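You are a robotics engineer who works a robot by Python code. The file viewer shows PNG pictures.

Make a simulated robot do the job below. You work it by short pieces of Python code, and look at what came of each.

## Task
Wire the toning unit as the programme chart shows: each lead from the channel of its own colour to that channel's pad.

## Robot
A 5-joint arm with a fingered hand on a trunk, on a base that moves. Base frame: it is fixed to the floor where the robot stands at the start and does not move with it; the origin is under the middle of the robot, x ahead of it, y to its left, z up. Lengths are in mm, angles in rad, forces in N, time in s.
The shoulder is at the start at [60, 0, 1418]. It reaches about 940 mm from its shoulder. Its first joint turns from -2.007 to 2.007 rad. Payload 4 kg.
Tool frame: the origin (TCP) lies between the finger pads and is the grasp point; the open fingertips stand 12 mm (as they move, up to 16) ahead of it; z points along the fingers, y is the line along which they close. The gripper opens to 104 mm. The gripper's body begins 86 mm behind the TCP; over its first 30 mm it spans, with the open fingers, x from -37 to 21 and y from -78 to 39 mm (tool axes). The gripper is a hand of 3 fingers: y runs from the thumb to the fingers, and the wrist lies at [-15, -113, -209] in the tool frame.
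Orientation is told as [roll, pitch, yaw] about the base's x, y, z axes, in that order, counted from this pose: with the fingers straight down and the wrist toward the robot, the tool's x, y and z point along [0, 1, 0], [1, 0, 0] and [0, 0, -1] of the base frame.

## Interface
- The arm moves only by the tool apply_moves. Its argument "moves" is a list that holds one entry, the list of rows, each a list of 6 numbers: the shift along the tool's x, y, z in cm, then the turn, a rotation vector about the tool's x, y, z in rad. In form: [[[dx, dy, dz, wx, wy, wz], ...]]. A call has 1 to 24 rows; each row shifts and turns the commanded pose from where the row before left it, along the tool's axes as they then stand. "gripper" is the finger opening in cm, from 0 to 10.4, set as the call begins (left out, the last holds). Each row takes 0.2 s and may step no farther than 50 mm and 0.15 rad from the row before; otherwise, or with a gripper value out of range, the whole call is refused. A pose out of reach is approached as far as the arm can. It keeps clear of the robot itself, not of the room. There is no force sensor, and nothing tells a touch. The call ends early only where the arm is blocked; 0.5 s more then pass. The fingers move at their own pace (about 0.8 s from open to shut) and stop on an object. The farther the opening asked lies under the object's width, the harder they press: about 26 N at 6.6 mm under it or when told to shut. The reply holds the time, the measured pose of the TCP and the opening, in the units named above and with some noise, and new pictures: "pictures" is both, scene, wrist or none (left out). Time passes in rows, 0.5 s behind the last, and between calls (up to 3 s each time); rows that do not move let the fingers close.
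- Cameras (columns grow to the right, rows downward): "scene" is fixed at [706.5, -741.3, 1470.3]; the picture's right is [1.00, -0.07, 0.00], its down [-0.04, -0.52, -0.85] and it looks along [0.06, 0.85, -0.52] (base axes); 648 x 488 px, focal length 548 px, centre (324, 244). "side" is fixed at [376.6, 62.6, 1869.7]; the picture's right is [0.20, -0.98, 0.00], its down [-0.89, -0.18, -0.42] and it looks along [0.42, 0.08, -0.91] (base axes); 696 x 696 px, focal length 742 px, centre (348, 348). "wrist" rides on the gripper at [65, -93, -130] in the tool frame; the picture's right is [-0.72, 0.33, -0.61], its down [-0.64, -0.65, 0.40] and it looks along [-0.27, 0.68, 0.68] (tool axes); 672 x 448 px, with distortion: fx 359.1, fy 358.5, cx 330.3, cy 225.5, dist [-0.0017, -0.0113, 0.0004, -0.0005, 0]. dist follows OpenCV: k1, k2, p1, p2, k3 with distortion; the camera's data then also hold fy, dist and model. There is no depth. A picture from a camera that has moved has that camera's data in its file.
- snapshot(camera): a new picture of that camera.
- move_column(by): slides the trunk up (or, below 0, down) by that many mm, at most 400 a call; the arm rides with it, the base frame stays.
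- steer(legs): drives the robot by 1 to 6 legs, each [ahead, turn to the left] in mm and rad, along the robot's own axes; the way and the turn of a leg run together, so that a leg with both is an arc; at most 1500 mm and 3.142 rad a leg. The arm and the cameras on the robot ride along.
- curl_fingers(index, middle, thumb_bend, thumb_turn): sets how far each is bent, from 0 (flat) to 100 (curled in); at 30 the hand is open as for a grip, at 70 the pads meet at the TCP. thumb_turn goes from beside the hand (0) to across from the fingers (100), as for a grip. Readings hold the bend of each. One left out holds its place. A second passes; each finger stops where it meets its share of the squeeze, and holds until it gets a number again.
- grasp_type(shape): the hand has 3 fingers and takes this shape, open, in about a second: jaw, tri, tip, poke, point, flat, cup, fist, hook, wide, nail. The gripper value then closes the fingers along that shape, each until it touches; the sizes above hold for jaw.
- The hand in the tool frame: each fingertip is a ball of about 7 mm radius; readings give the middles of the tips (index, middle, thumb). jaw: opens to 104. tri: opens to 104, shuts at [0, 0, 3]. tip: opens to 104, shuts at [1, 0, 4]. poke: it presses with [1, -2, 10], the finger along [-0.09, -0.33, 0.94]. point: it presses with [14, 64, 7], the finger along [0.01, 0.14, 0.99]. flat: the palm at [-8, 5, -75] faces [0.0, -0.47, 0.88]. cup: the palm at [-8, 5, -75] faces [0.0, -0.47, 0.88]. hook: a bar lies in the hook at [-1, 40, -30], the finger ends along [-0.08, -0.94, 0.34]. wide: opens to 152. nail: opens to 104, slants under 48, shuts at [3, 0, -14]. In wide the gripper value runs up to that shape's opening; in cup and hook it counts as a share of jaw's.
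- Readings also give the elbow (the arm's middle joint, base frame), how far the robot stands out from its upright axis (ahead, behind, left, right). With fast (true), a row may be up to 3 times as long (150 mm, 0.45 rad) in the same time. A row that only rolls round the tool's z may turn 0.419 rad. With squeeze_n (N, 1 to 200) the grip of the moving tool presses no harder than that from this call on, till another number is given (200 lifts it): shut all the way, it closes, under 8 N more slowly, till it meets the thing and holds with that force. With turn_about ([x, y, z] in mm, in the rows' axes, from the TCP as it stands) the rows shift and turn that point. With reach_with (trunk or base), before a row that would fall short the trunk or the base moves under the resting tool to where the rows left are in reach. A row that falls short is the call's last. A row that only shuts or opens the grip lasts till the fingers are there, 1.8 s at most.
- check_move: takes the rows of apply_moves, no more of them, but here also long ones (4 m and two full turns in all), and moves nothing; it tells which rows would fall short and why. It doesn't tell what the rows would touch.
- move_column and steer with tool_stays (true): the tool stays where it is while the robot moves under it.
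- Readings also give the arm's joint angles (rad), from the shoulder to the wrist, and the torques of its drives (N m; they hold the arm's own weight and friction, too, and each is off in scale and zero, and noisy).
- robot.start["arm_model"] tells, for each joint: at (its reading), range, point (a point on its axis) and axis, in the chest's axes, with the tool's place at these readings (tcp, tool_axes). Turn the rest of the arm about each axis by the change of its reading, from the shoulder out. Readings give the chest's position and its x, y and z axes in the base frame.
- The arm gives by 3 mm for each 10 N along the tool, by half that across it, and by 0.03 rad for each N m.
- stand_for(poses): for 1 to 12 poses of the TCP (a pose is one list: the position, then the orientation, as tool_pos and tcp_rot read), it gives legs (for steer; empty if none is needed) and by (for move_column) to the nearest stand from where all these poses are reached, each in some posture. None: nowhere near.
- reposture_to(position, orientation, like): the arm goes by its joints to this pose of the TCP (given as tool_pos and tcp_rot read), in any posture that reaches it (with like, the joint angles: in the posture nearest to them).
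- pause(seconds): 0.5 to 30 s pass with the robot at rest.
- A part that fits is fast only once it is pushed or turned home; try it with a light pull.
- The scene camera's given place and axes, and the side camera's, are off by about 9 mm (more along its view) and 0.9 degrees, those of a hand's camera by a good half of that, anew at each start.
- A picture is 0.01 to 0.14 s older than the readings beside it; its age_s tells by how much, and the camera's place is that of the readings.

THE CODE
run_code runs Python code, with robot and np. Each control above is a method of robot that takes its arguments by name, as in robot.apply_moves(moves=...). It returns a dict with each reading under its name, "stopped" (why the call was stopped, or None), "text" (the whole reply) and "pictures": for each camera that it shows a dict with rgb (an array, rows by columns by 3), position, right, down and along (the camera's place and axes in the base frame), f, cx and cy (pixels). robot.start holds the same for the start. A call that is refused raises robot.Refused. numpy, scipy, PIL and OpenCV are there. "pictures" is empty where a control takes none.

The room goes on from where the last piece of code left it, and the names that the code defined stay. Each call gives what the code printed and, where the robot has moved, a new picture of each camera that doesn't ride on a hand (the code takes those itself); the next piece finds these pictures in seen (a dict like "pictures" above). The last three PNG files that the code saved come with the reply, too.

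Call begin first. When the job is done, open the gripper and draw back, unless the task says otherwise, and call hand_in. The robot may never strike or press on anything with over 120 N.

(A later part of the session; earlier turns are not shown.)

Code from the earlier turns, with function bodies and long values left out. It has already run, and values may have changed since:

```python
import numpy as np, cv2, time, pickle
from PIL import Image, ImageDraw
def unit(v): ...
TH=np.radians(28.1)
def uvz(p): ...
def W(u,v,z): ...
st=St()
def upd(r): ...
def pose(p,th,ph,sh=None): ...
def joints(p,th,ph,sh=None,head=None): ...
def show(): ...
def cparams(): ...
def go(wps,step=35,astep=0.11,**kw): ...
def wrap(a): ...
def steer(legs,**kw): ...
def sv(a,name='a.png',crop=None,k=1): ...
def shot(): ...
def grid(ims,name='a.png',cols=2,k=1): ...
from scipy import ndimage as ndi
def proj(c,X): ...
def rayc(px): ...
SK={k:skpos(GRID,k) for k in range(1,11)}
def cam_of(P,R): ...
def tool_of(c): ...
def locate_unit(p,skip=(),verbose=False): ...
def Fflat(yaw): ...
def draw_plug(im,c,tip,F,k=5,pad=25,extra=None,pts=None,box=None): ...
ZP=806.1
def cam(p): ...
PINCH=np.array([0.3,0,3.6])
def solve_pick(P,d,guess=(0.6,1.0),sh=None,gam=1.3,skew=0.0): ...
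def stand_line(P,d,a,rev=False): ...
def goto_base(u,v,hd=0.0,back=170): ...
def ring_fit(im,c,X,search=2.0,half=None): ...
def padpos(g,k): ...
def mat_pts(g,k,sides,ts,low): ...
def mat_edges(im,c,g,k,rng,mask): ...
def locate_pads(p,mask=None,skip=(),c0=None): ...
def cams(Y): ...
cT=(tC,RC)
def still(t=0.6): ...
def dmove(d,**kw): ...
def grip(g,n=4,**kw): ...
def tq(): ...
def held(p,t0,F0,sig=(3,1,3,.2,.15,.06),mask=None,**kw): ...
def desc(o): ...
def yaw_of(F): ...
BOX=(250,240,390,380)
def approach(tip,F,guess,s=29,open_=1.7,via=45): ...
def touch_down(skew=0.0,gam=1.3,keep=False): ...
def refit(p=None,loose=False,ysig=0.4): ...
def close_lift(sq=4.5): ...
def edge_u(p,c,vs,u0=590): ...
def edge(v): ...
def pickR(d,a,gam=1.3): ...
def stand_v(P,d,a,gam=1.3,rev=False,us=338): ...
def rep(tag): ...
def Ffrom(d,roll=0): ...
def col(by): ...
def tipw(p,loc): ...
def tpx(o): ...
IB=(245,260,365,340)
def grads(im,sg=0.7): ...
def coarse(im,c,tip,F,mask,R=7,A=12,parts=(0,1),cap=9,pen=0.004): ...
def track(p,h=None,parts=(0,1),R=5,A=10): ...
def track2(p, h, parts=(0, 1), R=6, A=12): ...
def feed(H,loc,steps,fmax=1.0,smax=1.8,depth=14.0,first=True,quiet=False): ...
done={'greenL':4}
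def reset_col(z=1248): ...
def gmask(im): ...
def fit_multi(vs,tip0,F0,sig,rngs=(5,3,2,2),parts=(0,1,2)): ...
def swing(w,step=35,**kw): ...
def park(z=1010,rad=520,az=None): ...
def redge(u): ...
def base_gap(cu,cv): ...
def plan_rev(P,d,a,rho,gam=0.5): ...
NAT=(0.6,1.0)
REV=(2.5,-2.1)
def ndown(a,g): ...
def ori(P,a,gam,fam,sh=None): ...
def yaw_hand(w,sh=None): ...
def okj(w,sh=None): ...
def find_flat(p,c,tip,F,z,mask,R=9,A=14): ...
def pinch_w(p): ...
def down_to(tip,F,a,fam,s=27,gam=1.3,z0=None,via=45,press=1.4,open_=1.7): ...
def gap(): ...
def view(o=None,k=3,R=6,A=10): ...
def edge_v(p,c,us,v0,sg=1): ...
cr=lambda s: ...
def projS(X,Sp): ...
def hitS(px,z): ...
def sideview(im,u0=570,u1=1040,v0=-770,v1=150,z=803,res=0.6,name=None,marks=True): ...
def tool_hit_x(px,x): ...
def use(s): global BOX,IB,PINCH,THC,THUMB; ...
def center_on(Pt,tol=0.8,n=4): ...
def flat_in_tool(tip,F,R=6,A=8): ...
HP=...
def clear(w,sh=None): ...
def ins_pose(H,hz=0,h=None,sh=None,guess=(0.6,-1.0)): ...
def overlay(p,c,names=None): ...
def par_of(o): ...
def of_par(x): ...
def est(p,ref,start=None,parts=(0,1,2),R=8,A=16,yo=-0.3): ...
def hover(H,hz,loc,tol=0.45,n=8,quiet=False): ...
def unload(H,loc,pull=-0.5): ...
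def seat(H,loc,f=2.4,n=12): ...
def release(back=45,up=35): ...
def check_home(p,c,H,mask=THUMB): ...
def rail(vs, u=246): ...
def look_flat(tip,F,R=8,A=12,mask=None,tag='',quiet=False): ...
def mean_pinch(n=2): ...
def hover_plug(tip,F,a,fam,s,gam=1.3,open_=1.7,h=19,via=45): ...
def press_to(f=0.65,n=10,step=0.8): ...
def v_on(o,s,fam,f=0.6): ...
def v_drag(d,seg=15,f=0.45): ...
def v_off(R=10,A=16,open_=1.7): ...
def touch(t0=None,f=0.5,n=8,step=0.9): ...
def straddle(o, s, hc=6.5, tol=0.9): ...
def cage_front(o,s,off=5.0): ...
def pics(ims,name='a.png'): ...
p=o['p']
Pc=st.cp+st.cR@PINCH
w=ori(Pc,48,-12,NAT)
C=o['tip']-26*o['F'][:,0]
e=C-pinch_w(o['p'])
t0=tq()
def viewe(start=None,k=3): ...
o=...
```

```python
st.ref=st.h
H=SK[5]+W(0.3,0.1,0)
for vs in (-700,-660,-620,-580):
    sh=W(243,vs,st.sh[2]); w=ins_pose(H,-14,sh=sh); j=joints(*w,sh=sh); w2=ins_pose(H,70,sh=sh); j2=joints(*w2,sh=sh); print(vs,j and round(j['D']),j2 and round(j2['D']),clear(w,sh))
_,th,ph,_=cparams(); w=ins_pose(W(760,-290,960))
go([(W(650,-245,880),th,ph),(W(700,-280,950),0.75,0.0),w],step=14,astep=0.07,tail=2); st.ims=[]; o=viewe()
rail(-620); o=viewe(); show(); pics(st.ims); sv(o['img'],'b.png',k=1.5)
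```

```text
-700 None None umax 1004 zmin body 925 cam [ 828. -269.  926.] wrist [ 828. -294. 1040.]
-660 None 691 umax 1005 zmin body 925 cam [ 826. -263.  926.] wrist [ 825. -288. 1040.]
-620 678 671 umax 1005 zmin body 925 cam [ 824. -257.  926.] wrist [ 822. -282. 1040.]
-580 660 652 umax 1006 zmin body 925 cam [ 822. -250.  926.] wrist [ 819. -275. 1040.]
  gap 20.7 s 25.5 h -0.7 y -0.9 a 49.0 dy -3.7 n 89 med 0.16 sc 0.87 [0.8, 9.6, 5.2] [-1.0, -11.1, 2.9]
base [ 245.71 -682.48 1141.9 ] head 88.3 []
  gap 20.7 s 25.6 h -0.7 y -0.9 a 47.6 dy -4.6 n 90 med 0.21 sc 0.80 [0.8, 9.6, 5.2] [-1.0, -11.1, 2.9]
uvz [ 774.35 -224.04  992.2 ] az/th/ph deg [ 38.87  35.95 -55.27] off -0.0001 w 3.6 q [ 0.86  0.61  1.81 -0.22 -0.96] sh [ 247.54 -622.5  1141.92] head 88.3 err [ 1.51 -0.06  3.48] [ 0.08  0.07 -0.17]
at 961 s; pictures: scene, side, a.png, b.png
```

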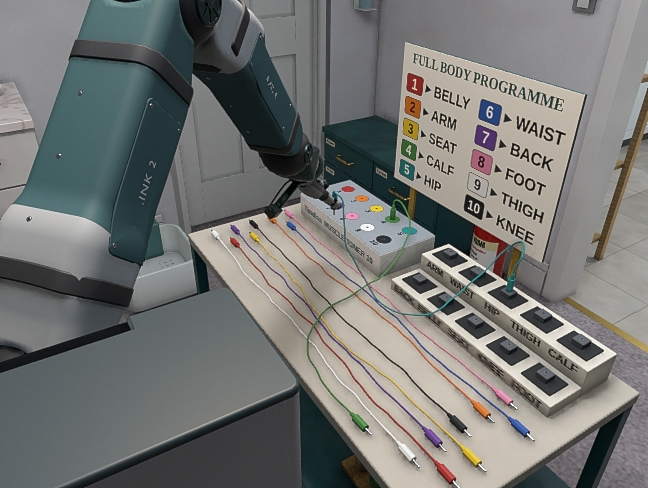

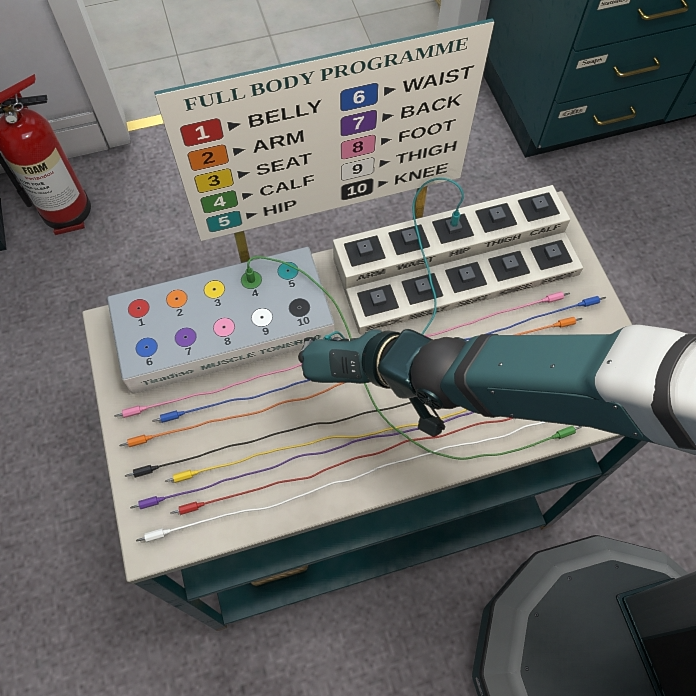

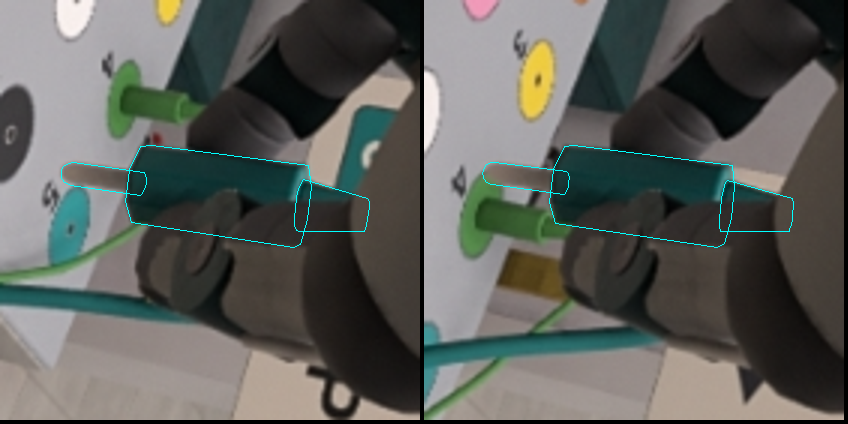

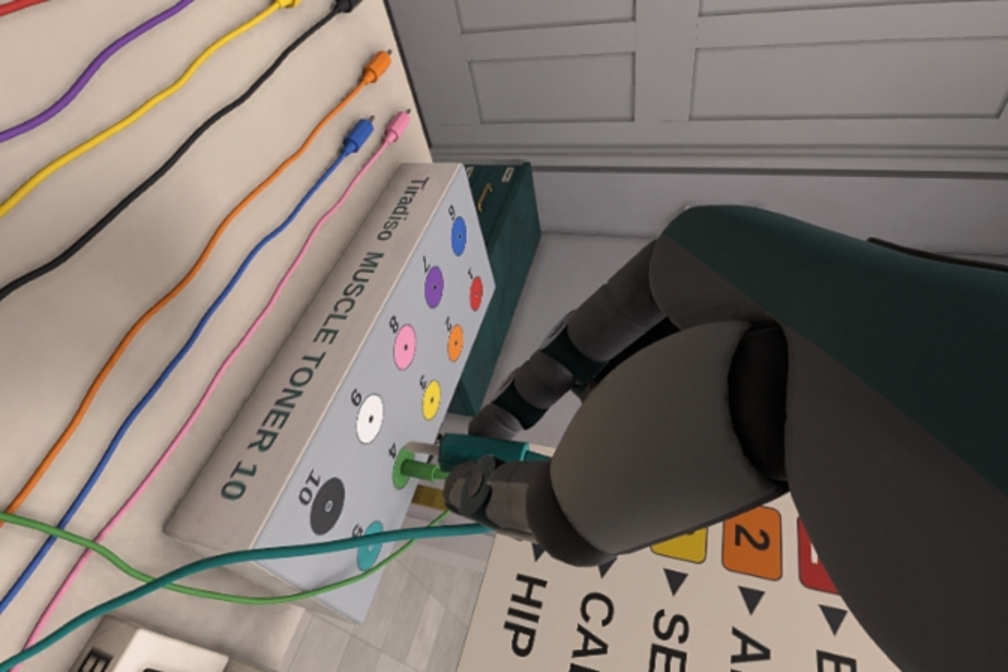

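```python
wp=[ins_pose(W(860,-262,985)),ins_pose(W(975,-240,975)),ins_pose(H+W(4,0,85))]; print([okj(x) for x in wp])
go(wp,step=16,tail=2); st.ims=[]; o=viewe(); a=o['img']
go([ins_pose(H+W(4,0,28))],step=10,tail=2); o=viewe(); grid([a,o['img']],'b.png',k=1.4)
```

```text
[np.True_, np.True_, np.True_]
  gap 20.5 s 25.1 h -1.3 y -1.5 a 48.3 dy -4.1 n 88 med 0.16 sc 0.92 [1.8, 8.6, 5.0] [-1.1, -11.9, 2.2]
  gap 20.5 s 25.2 h -1.3 y -1.5 a 48.3 dy -4.1 n 88 med 0.23 sc 0.95 [1.8, 8.6, 5.0] [-1.1, -11.9, 2.2]
at 967 s; pictures: scene, side, b.png
```

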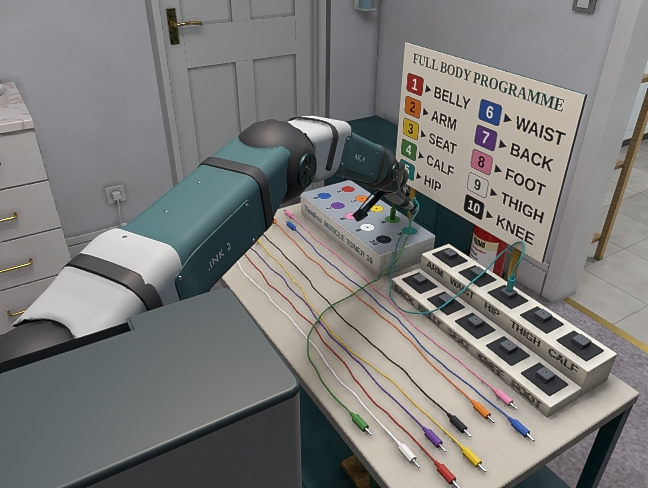

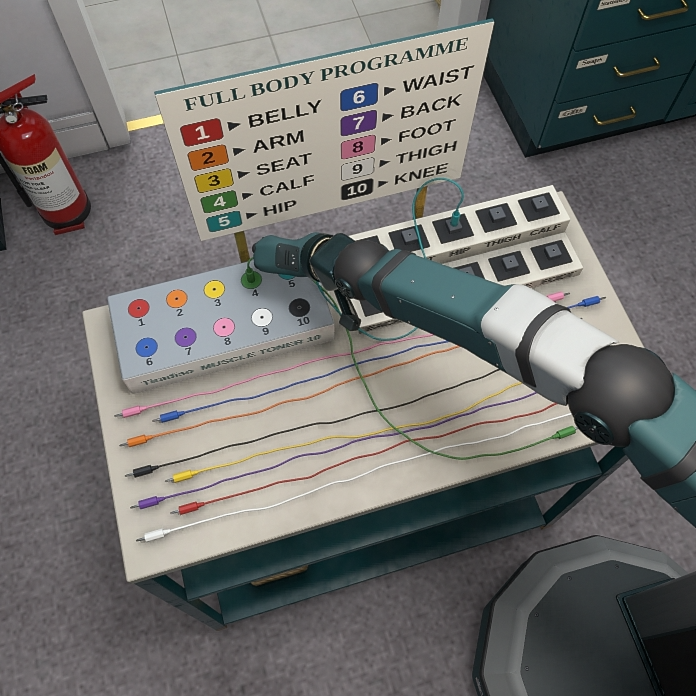

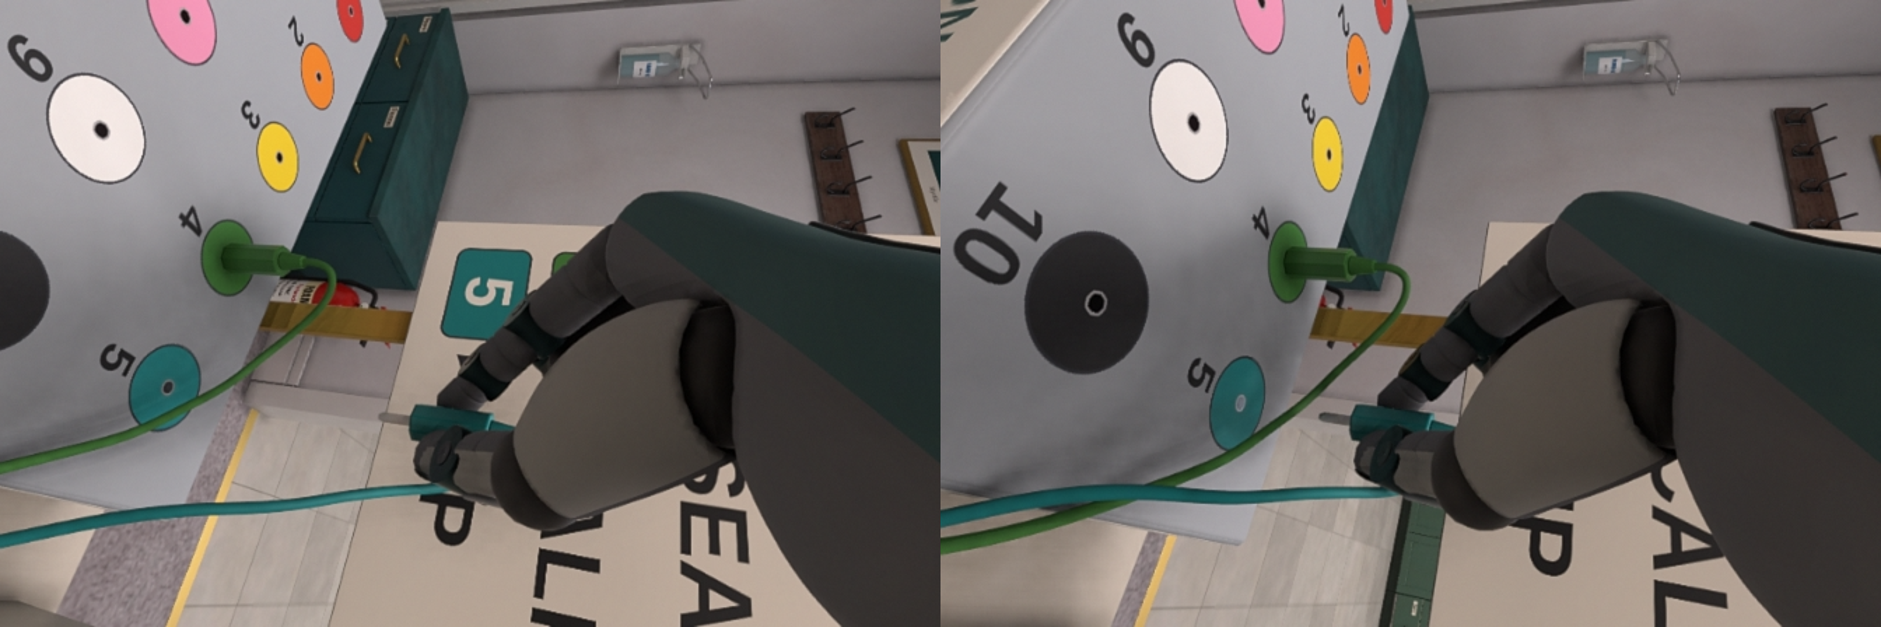

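```python
def cmask(im,kind):
    h=cv2.cvtColor(im,cv2.COLOR_RGB2HSV).astype(int); H_,S_,V_=h[...,0],h[...,1],h[...,2]
    rng={'green':(45,68),'teal':(82,96)}[kind]; return (H_>=rng[0])&(H_<=rng[1])&(S_>90)&(V_>30)
p1,p2=a,o['img']; c1=locate_unit(p1,skip=(4,5))[0]; c2=locate_unit(p2,skip=(4,5))[0]
m1=ndi.gaussian_filter(cmask(p1['rgb'],'green').astype(float),1); m2=cmask(p2['rgb'],'green')
for x in (120,160,200,230,250,265,280,300,320):
    ys=np.where(m2[225:400,x])[0]+225
    if not len(ys): continue
    d=c2[1]@rayc((x,ys.mean()))[0]; ts=np.arange(80,260,0.5); X=c2[0]+ts[:,None]*d; q=proj(c1,X); v=ndi.map_coordinates(m1,[q[:,1],q[:,0]],order=1)
    pk=[i for i in range(1,len(v)-1) if v[i]>0.5 and v[i]>=v[i-1] and v[i]>v[i+1]]
    print(x,ys.mean(),[uvz(X[i]-H).round(0) for i in pk])
```

```text
120 360.5 [array([-44., -41.,   4.])]
160 344.0 [array([-34., -32.,   9.])]
200 328.5 [array([-22., -23.,  14.])]
230 309.0 [array([-10., -11.,  18.])]
250 294.5 [array([-4., -2., 22.])]
265 282.0 [array([ 2.,  7., 25.])]
280 267.5 [array([ 6., 16., 29.])]
300 249.0 [array([ 8., 28., 36.])]
320 229.0 [array([10., 42., 44.])]
at 967 s; pictures: none, as the robot has not moved
```

```python
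locU=lambda p: locate_unit(p,skip=(4,5))
p=shot(); c=locU(p)[0]; Pt,Rt=tool_of(c); b=Pt-st.cp; print(b)
def to_tip(X,b,step=8,tail=2):
    w=ins_pose(X); return go([(w[0]-b,w[1],w[2])],step=step,tail=tail)
w=ins_pose(H+W(16,-12,5)); P_,R_=pose(*w); X=np.array([uvz(P_+R_@h) for h in HP]); print(X[X[:,0]>1005].round())
to_tip(H+W(-8,4,36),b,tail=0); to_tip(H+W(-20,8,32),b,tail=0); to_tip(H+W(-20,8,5),b); ims=[shot()]
to_tip(H+W(15,-12,5),b,step=5); ims.append(shot()); still(2); to_tip(H+W(0,0,6),b,step=5); ims.append(shot()); st.ims=[]; o=viewe()
grid([i['rgb'][150:420,120:420] for i in ims],'a.png',cols=3,k=2)
```

```text
[0.47 0.62 0.4 ]
[[1010. -204.  920.]
 [1022. -216.  902.]
 [1009. -251.  900.]]
  gap 20.5 s 25.1 h -1.3 y -1.5 a 48.3 dy -4.4 n 89 med 0.14 sc 0.93 [1.8, 8.6, 5.0] [-1.1, -11.9, 2.2]
at 975 s; pictures: scene, side, a.png
```

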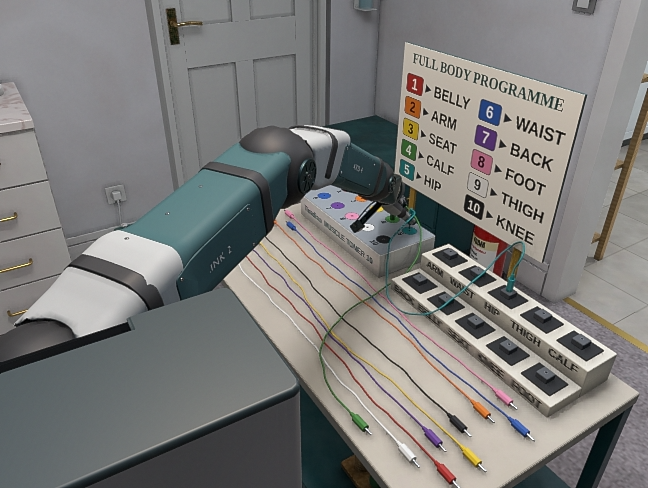

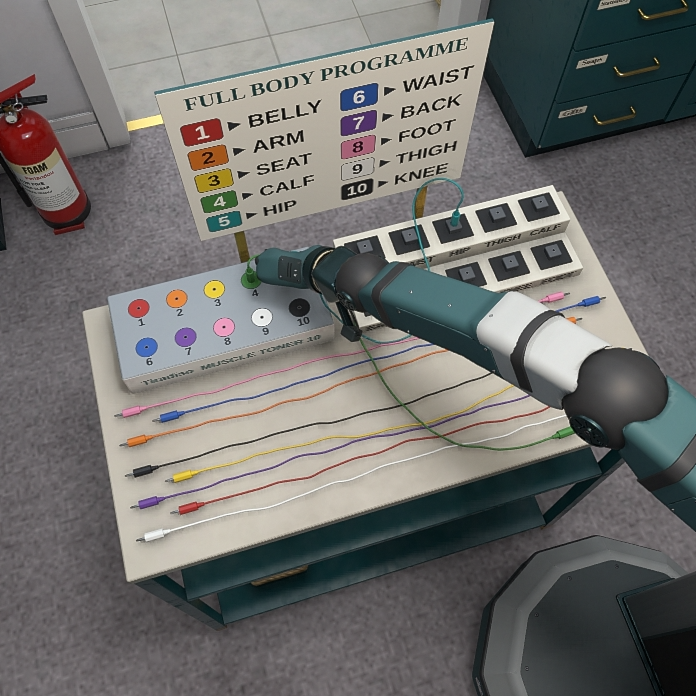

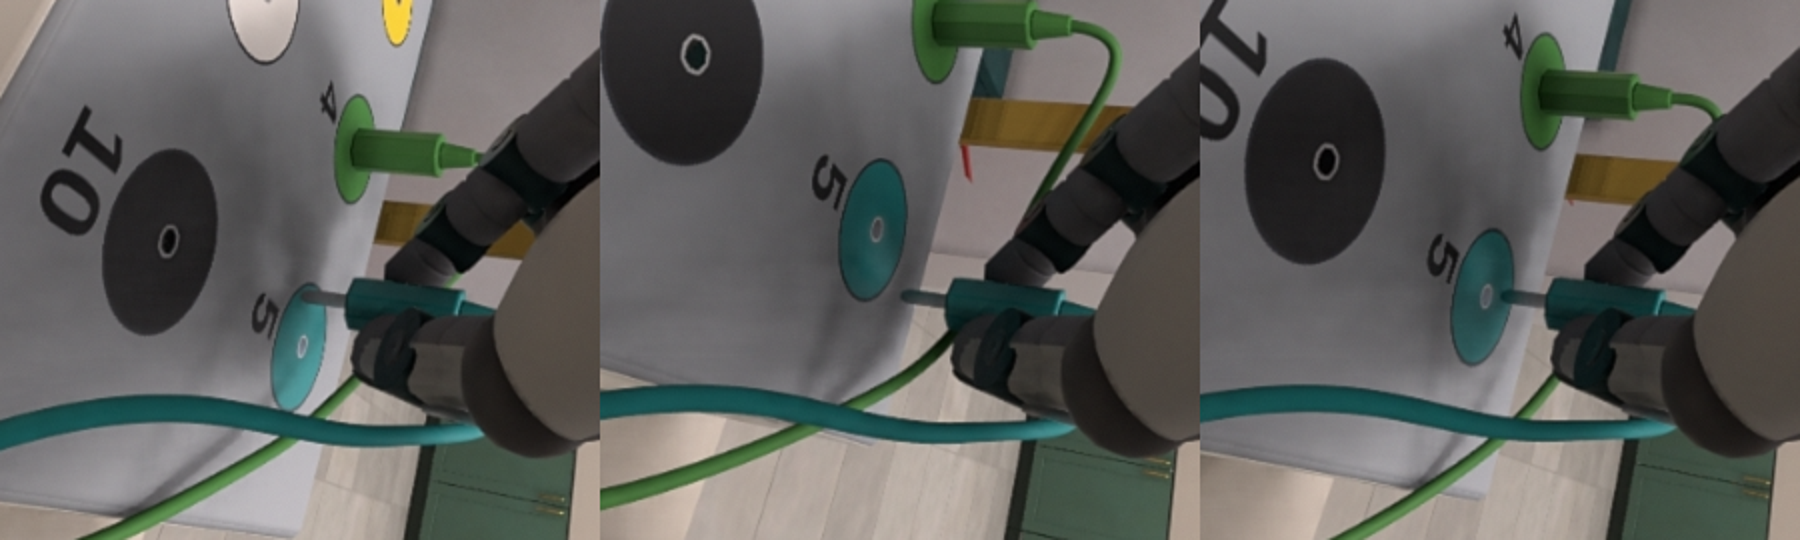

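```python
src='''
def seek(H,loc,offs=(0,-1.6,1.6,-3.0,3.0)):
    for off in offs:
        r=unit((H-cam_of(st.p,st.R)[0])*[1,1,0]); Ht=H+off*r
        p,c,hz=hover(Ht,2.5,loc)
        if hz is None: print('no hover'); return None
        st.hov=draw_plug(p['rgb'],cT,st.now['tip'],st.now['F'],k=3,box=IB,extra=proj(c,H))
        dep=feed(Ht,loc,[hz+0.3]+[1]*5,fmax=0.42,smax=1.3,depth=2.6,quiet=True)
        print('off %.1f: depth %.1f force %.2f slip %s steps %d'%(off,dep,st.force,uvz(st.sl).round(1),len(st.ims)))
        if dep>2.2 and np.linalg.norm(st.sl[:2])<1.3: st.Ht=Ht; st.ims=[st.hov]+st.ims[-1:]; return off
        col(len(st.ims)+2.0)
    return None
def push(H,loc,fmax=3.4):
    L=[]; h0=st.now; hand=0; top=0; last=None; bad=0
    for i in range(30):
        col(-1.0); p=shot(); c,k,_=loc(p); Pt,Rt=tool_of(c); e=H-(Pt+Rt@h0['tip']); dt=(tq()-st.t0)[3]
        cur=track2(p,h0,parts=(1,)); sl=Rt@((cur['tip']-20*cur['F'][:,0])-(h0['tip']-20*h0['F'][:,0])); L.append('%.1f/%.1f'%(e[2],dt)+('' if k else '?'))
        if np.linalg.norm(sl[:2])>2.5 or abs(cur['rot'])>8 or sl[2]>4: bad+=1
        else: bad=0
        if bad>=2: print('slipping',uvz(sl),cur['rot']); break
        if dt>fmax or (e[2]>14.6 and dt>2.3): break
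    st.ims.append(draw_plug(p['rgb'],cT,cur['tip'],cur['F'],k=3,box=IB,extra=proj(c,H)))
    print('push',' '.join(L),'slip',uvz(sl).round(1),'xy',uvz(-e)[:2].round(1)); return e[2]>14.2 and bad<2
def pull_test(H,loc,pull=-0.5):
    for i in range(18):
        col(1.2); dt=(tq()-st.t0)[3]
        if dt<pull: break
    p=shot(); c,k,_=loc(p); Pt,Rt=tool_of(c); d=(H-(Pt+Rt@st.now['tip']))[2]; print('pull %.2f hand depth %.1f'%(dt,d),k)
    if dt>=pull: return False
    for i in range(6):
        col(-1.0)
        if (tq()-st.t0)[3]>0.25: break
    return True
'''
open('lib27.py','w').write(src); exec(src)
off=seek(H,locU); pics(st.ims)
```

```text
err [ 1.69 -0.3  -1.97] 6 tilt 0.4 tip [17.88 -3.43 21.24] s 25.1 h -1.3 y -1.5 a 48.3 dy -4.4 n 88 med 0.14 sc 0.92
 err [-0.12  0.71 -0.88] 4 tilt 0.3 tip [17.84 -3.39 21.3 ] s 25.1 h -1.3 y -1.5 a 48.4 dy -4.3 n 89 med 0.21 sc 0.93
 err [-0.67 -0.17 -0.88] 4 tilt 0.5 tip [17.89 -3.46 21.25] s 25.2 h -1.3 y -1.5 a 48.2 dy -4.5 n 89 med 0.21 sc 0.92
 err [-0.18  0.82 -0.39] 4 tilt 0.4 tip [17.9  -3.43 21.24] s 25.1 h -1.3 y -1.5 a 48.2 dy -4.4 n 90 med 0.21 sc 0.92
 err [-0.33 -0.76 -0.5 ] 4 tilt 0.2 tip [17.83 -3.38 21.31] s 25.1 h -1.3 y -1.5 a 48.5 dy -4.3 n 88 med 0.14 sc 0.92
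 err [ 1.17 -0.31  0.79] 6 tilt 0.3 tip [17.76 -3.31 21.37] s 25.1 h -1.3 y -1.5 a 48.7 dy -4.2 n 88 med 0.13 sc 0.92
 err [-0.6  -0.67 -0.01] 4 tilt 0.2 tip [17.82 -3.38 21.31] s 25.1 h -1.3 y -1.5 a 48.5 dy -4.3 n 89 med 0.17 sc 0.92
 err [0.2  0.34 0.35] 4 tilt 0.8 tip [18.01 -3.57 21.15] s 25.2 h -1.3 y -1.5 a 47.9 dy -4.7 n 91 med 0.20 sc 0.92
off 0.0: depth 2.7 force 0.29 slip [0.1 0.1 0.5] steps 5
at 983 s; pictures: scene, side, a.png
```

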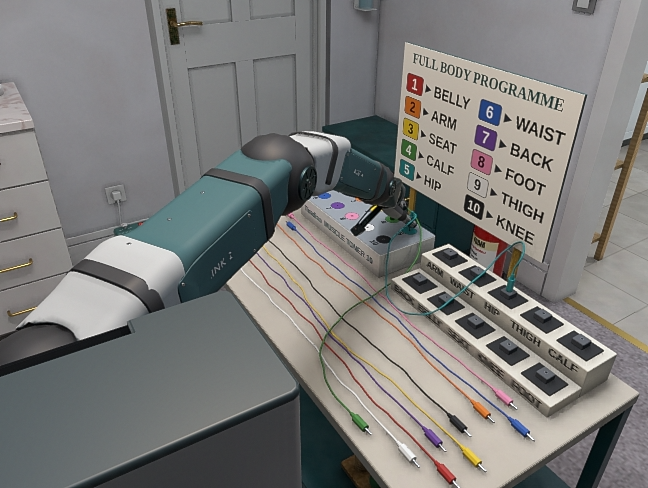

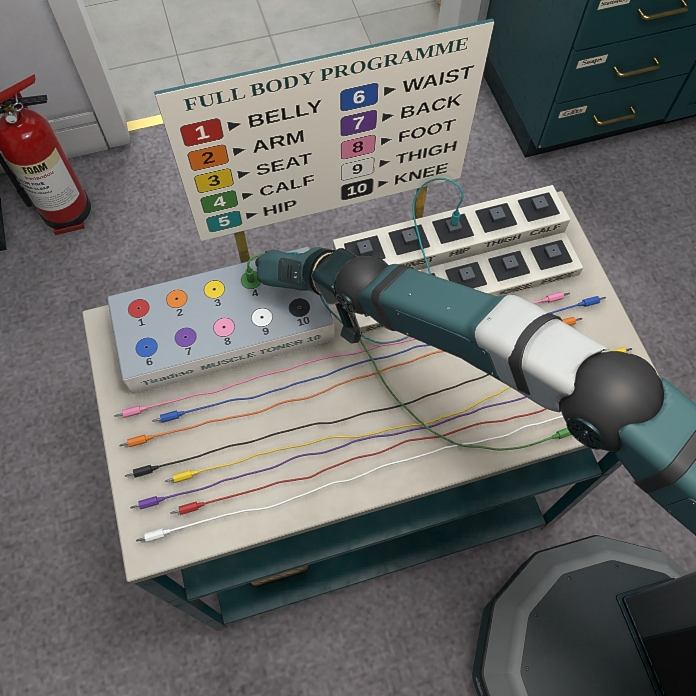

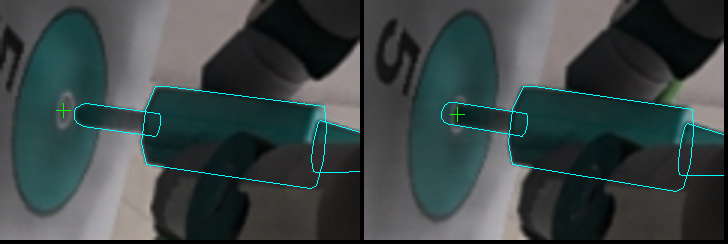

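```python
ok=push(H,locU)
if ok and pull_test(H,locU):
    p0=release(); p=shot(); st.ims+=[check_home(p0,locU(p0)[0],H),check_home(p,locU(p)[0],H),check_home(p,locU(p)[0],SK[4]+W(.3,.1,0))]
pics(st.ims[2:])
```

```text
push 4.6/0.4 4.9/0.5 5.3/0.7 7.0/0.7 7.4/0.6 7.8/0.8 7.9/1.0 8.3/1.3 8.3/1.4 8.5/1.4 8.9/1.7 9.2/1.9 9.5/2.0 9.8/2.2 10.4/2.2 10.6/2.4 11.4/2.5 15.0/1.7 15.0/1.9 15.2/2.3 slip [0.3 0.2 1.3] xy [-0.7 -0.3]
pull -0.61 hand depth 12.1 4
depth 14.0 tilt 0.1 n 62 med 0.12
depth 14.0 tilt 0.1 n 55 med 0.05
depth 13.7 tilt 0.3 n 79 med 0.06
at 1009 s; pictures: scene, side, a.png
```

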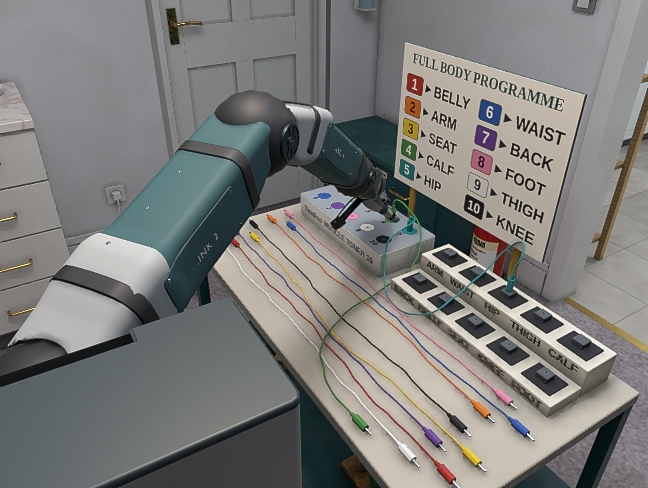

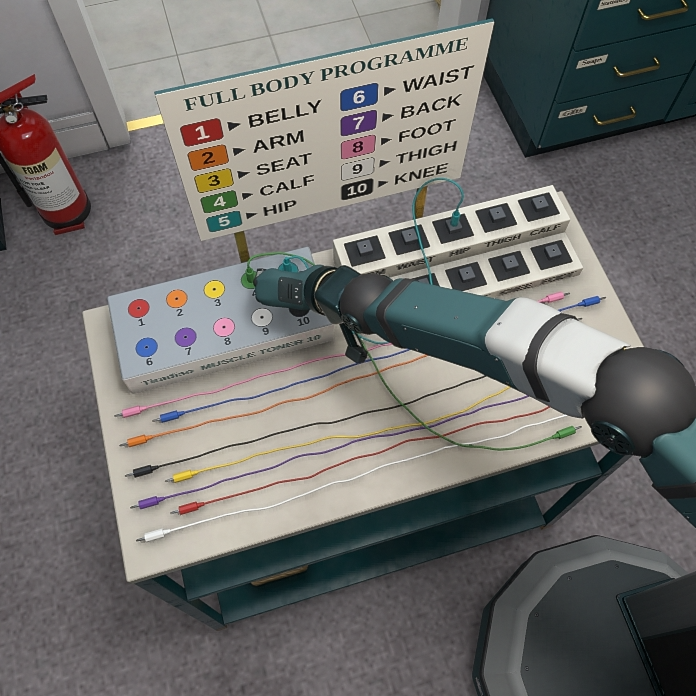

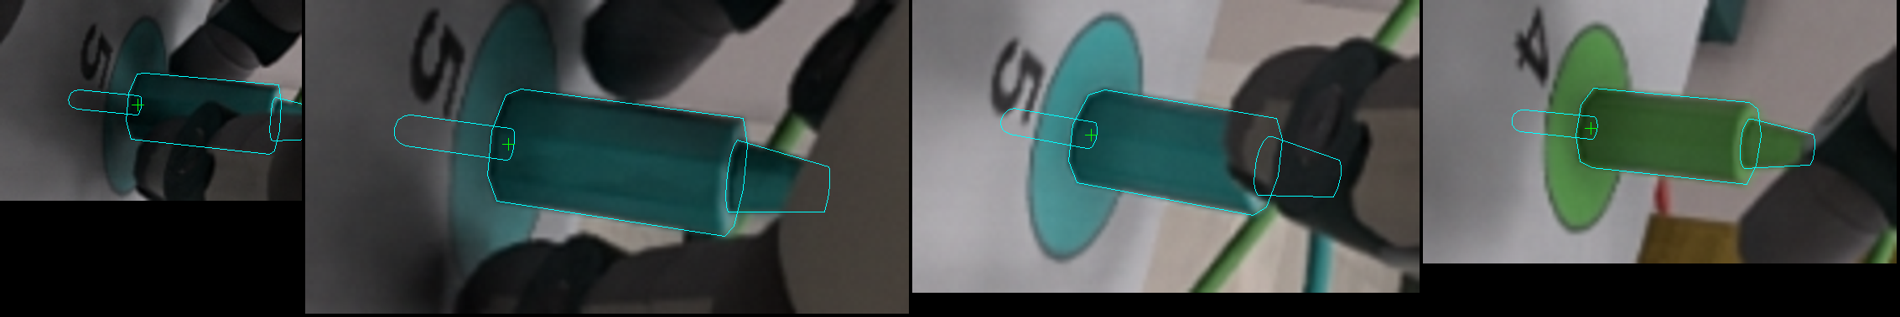

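```python
done['tealL']=5
_,th,ph,_=cparams(); go([(st.cp+W(-90,-30,70),th,ph)]); park(z=1030,az=TH+np.radians(35))
tip=W(615,-575,ZP); F=Fflat(np.radians(-85)); P=tip-27*F[:,0]
upd(robot.grasp_type(shape='nail')); use('nail'); grip(1.8,4)
vs=stand_v(P,F[:,0],45,0.5,us=246); print(vs)
for v_ in (vs,vs+40,vs+80):
    sh=W(246,v_,1150); w=ori(P+[0,0,2],45,0,REV,sh=sh); j=joints(*w,sh=sh); print(v_,yaw_hand(w,sh),okj(w,sh),j and (j['D'],j['wr']))
```

```text
-912.8856251559828
-912.8856251559828 -84.76262928484125 False None
-872.8856251559828 -87.88181828558797 False None
-832.8856251559828 -91.37208864211874 True (np.float64(683.7048847115756), np.float64(2.0235307198704406))
at 1016 s; pictures: scene, side
```

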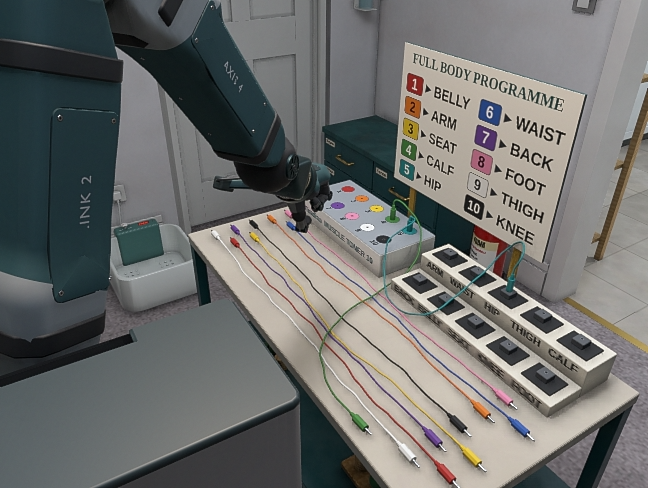

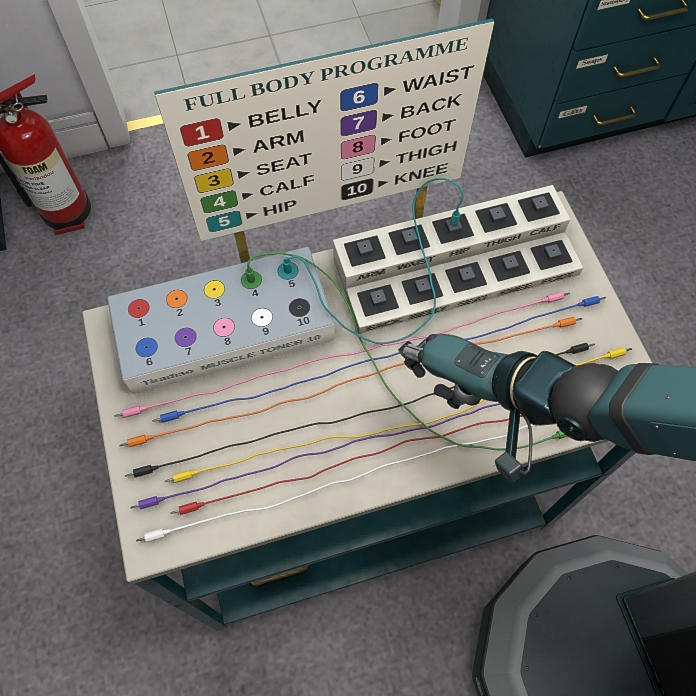

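```python
src='''
def to_rail(u=243):
    hd=wrap(st.head-TH)
    if abs(hd-np.pi/2)<0.12: return
    back=(uvz(st.chest)[0]-u)/np.cos(hd); steer(([[-back,0]] if abs(back)>5 else [])+[[0,wrap(np.pi/2-hd)]])
def goto(u,v,hd):
    hd=np.radians(hd); c=uvz(st.chest); cur=wrap(st.head-TH)
    to_rail(); rail(v-(u-243)*np.tan(hd)+60,u=243); c=uvz(st.chest)
    L=np.hypot(u-c[0],v-c[1]); a=np.arctan2(v-c[1],u-c[0]); a=np.clip(a,hd-0.12,hd+0.12) if L>40 else hd
    steer([[0,wrap(a+TH-st.head)],[(u-c[0])*np.cos(a)+(v-c[1])*np.sin(a),0]])
def to_rev(P,a,gam=1.3,z=1000):
    w=ori(P*[1,1,0]+[0,0,z],a,gam,REV); _,th,ph,_=cparams()
    if th>2.0: return go([w])
    mid=(st.cp*0.5+w[0]*0.5); mid[2]=max(z,st.cp[2]); wp=[(mid,1.55,(ph+w[2])/2),w]
    if not all(okj(x) for x in wp): print('not ok',[okj(x) for x in wp]); st.bad=True; return
    return go(wp)
'''
open('lib28.py','w').write(src); exec(src)
print(plan_rev(P+[0,0,2],F[:,0],45,560)); 
park(z=1030,az=st.head-np.radians(25)); goto(303,-878,47); reset_col(1170)
to_rev(P,45,0,z=960); show(); st.ims=[]
o=hover_plug(tip,F,45,REV,s=27,gam=0,open_=1.8,h=16); pics(st.ims); sv(o['p'],'b.png',k=1.5)
```

```text
(np.float64(299.6863105756741), np.float64(-852.3786010231252), np.float64(48.418188584956795))
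base [ 243.34 -941.04 1125.5 ] head 89.4 []
base [ 302.14 -877.21 1125.4 ] head 46.4 []
uvz [ 613.17 -557.53  947.2 ] az/th/ph deg [  51.4   145.52 -121.11] off 0.0012 w 17.6 q [-0.09  1.    1.39  1.72 -2.12] sh [ 343.81 -834.49 1168.39] head 46.4 err [ 0.24 -1.23 -0.85] [ 0.11  0.08 -0.1 ]
skew -3.3 ok True
seen [ 614.8 -575.1] yaw -87.1 s 31.8 h 14.3 y 9.7 a 45.0 dy 4.5 n 113 med 0.22 sc 0.74
at 1035 s; pictures: scene, side, a.png, b.png
```

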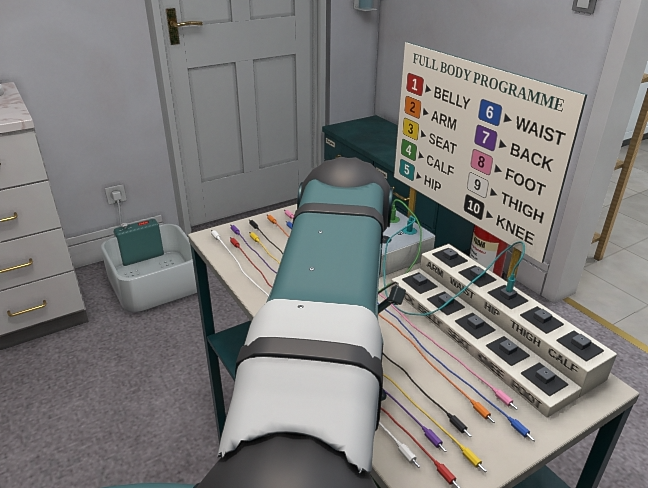

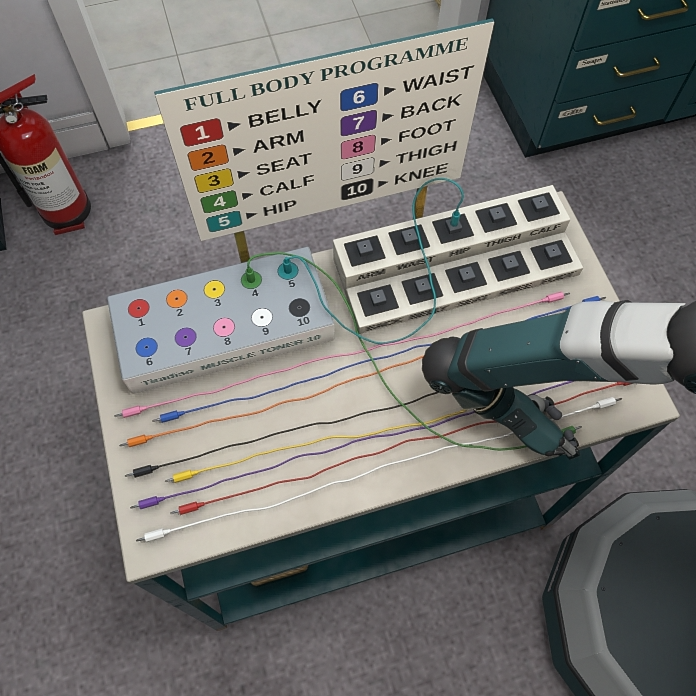

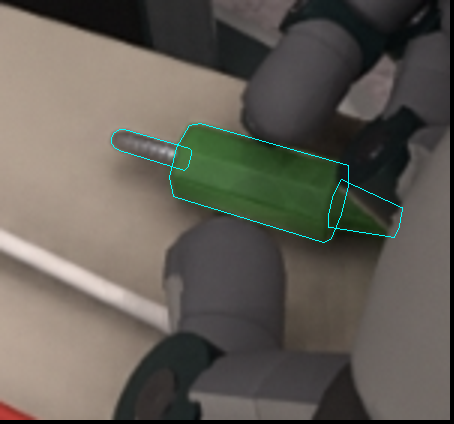

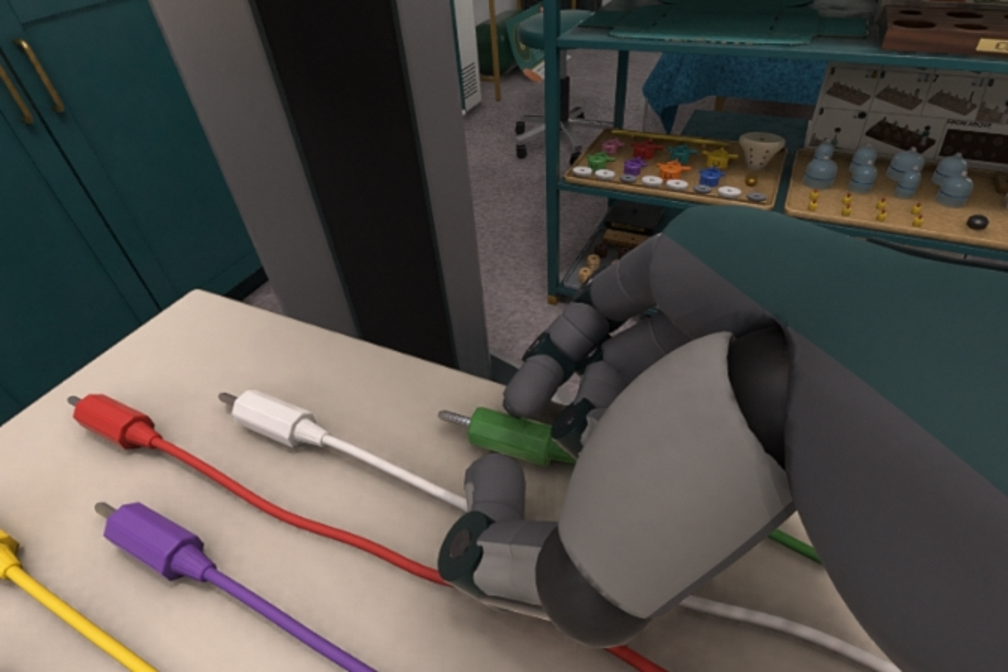

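```python
o=straddle(o,27,hc=6.5)
t0=tq(); col(o['e'][2]+4.5); L=[]
for i in range(9):
    col(-0.9); dt=(tq()-t0)[3]; L.append((round((st.p+st.R@PINCH)[2]-ZP,1),round(dt,2)))
    if abs(dt)>0.7: break
print([(float(a),float(b)) for a,b in L],st.r['fingertips'])
st.ims=[]; o=look_flat(o['tip'],o['F'],R=5,A=8); sv(o['p'],'b.png',crop=(230,200,450,420),k=4)
```

```text
[(4.8, -0.1), (3.2, -0.02), (2.7, -0.24), (2.2, -0.49), (1.5, -0.74)] [[2.9, 15.9, -14.2], [-8.7, -3.8, -47.8], [3.1, -16.5, -15.2]]
 [ 614.7 -576.5] yaw -94.2 s 29.0 h 1.7 y -2.4 a 45.0 dy 12.2 n 120 med 0.16 sc 0.74
at 1040 s; pictures: scene, side, b.png
```

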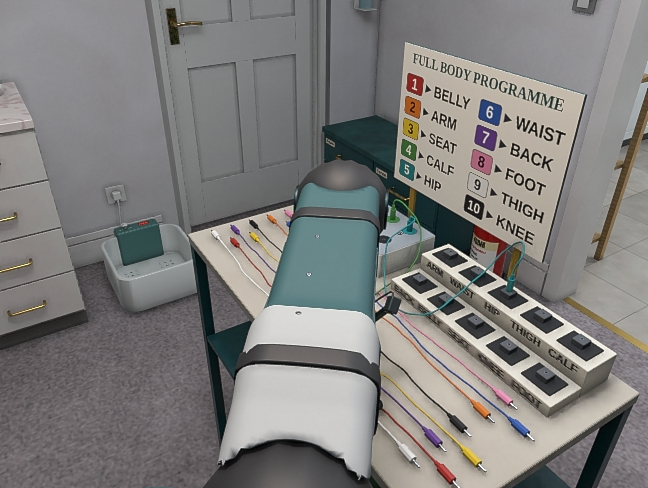

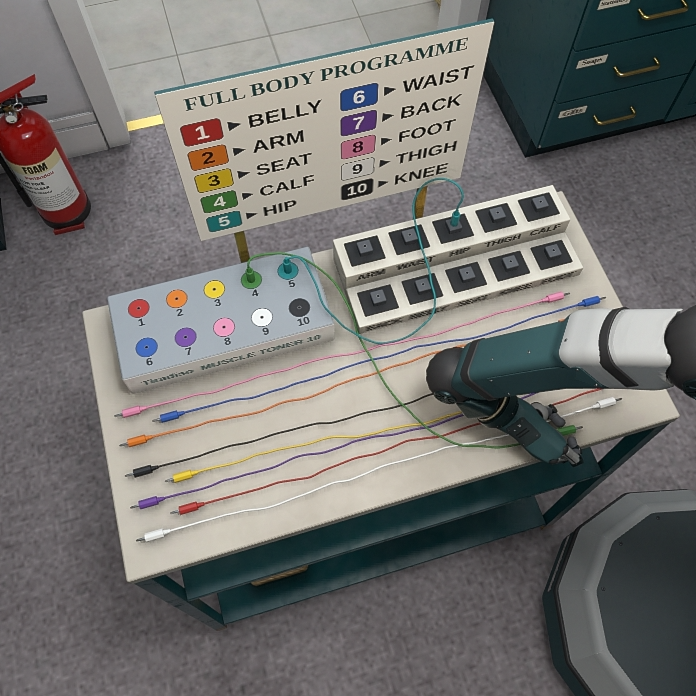

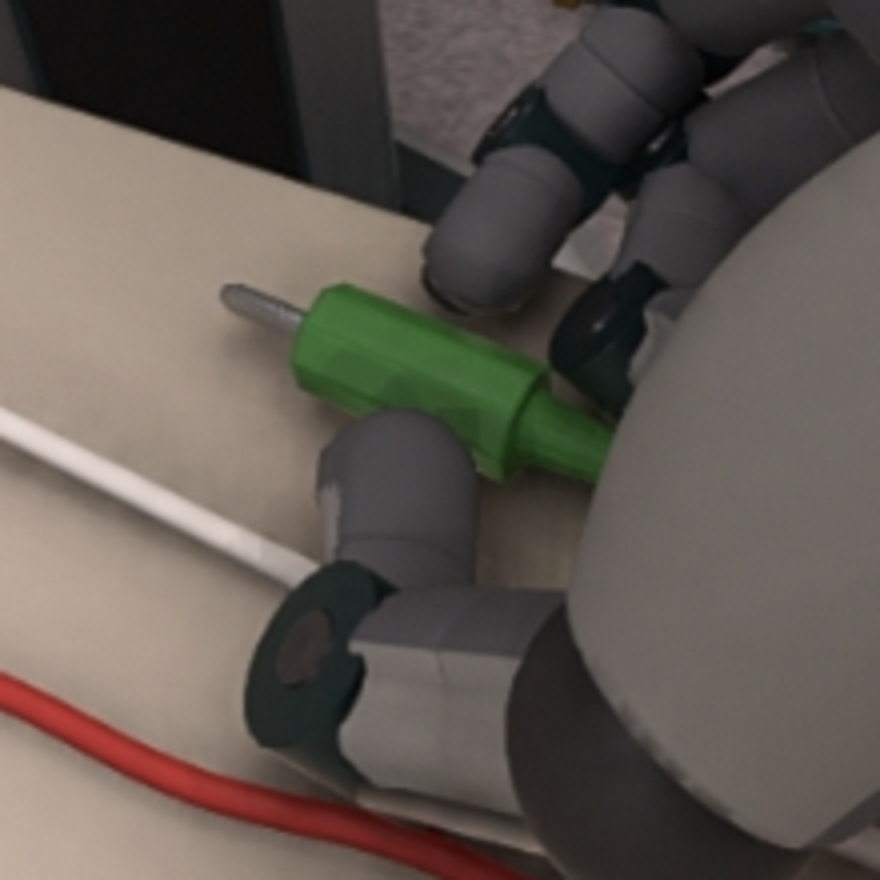

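```python
st.ims=[]; st.ref=st.h; h0=st.h
grip(0,8,squeeze_n=5); o=view(st.h,R=9,A=16); print(st.r['fingertips'],st.r['width'],tq()-t0); col(3); col(6); o=view(o,R=9,A=16); print(st.r['fingertips'],st.r['width']); pics(st.ims)
```

```text
gap 22.6 tip [21.71  2.67  8.1 ] s 29.5 h 1.5 y -1.6 a 46.5 dy 8.3 n 98 med 0.22 sc 0.87
[[4.2, 9.9, -12.8], [-9.8, -2.5, -55.8], [2.9, -12.7, -14.7]] 7.8 [-0.45  0.76  0.13 -0.73 -0.17]
  gap 22.6 tip [21.6   1.98  8.58] s 29.7 h 2.0 y -1.2 a 46.5 dy 6.2 n 101 med 0.20 sc 0.93
[[4.2, 9.9, -12.8], [-8.9, -3.0, -54.4], [2.9, -12.7, -14.7]] 7.4
at 1044 s; pictures: scene, side, a.png
```

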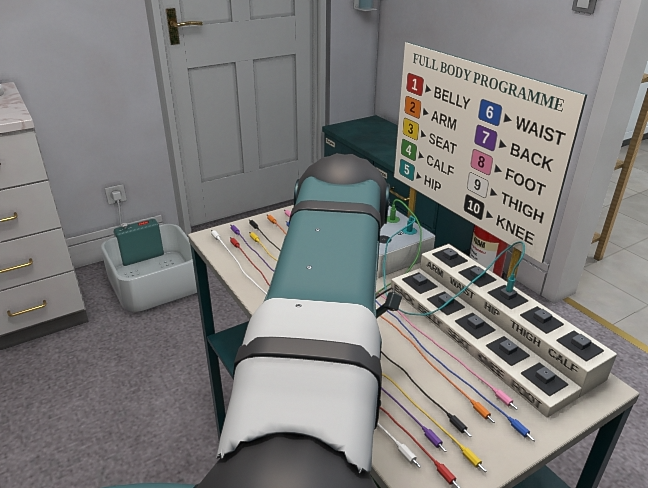

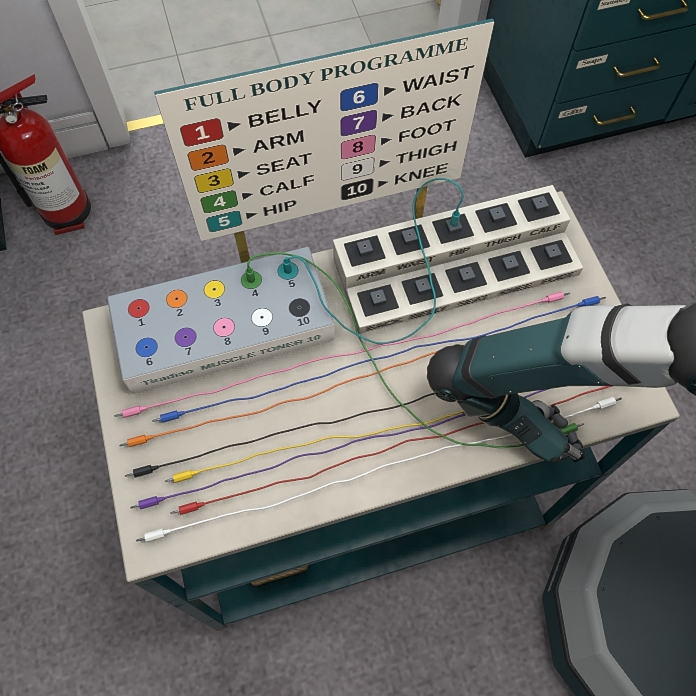

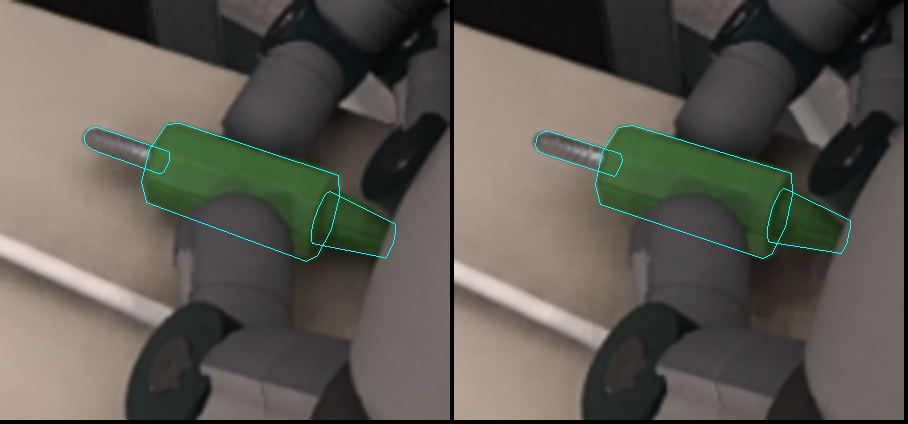

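```python
st.ims=[]; st.h=o; st.ref=o; dmove(W(8,0,0),step=4); grip(0,8,squeeze_n=200); o=viewe()
for i in range(3): still(3.0); o=viewe()
pics(st.ims)
```

```text
gap 21.4 s 28.8 h 1.4 y -1.1 a 44.0 dy 1.2 n 116 med 0.22 sc 0.94 [2.5, 9.6, -13.3] [1.9, -11.8, -16.4]
  gap 21.4 s 28.9 h 1.4 y -1.1 a 44.0 dy 1.2 n 116 med 0.23 sc 0.97 [2.5, 9.6, -13.3] [1.9, -11.8, -16.4]
  gap 21.4 s 28.8 h 1.4 y -1.1 a 44.0 dy 1.3 n 116 med 0.23 sc 0.97 [2.5, 9.6, -13.3] [1.9, -11.8, -16.4]
  gap 22.0 s 28.7 h 1.3 y -1.4 a 43.5 dy -2.9 n 120 med 0.25 sc 0.96 [4.0, 9.6, -12.9] [0.4, -12.4, -16.0]
at 1055 s; pictures: scene, side, a.png
```

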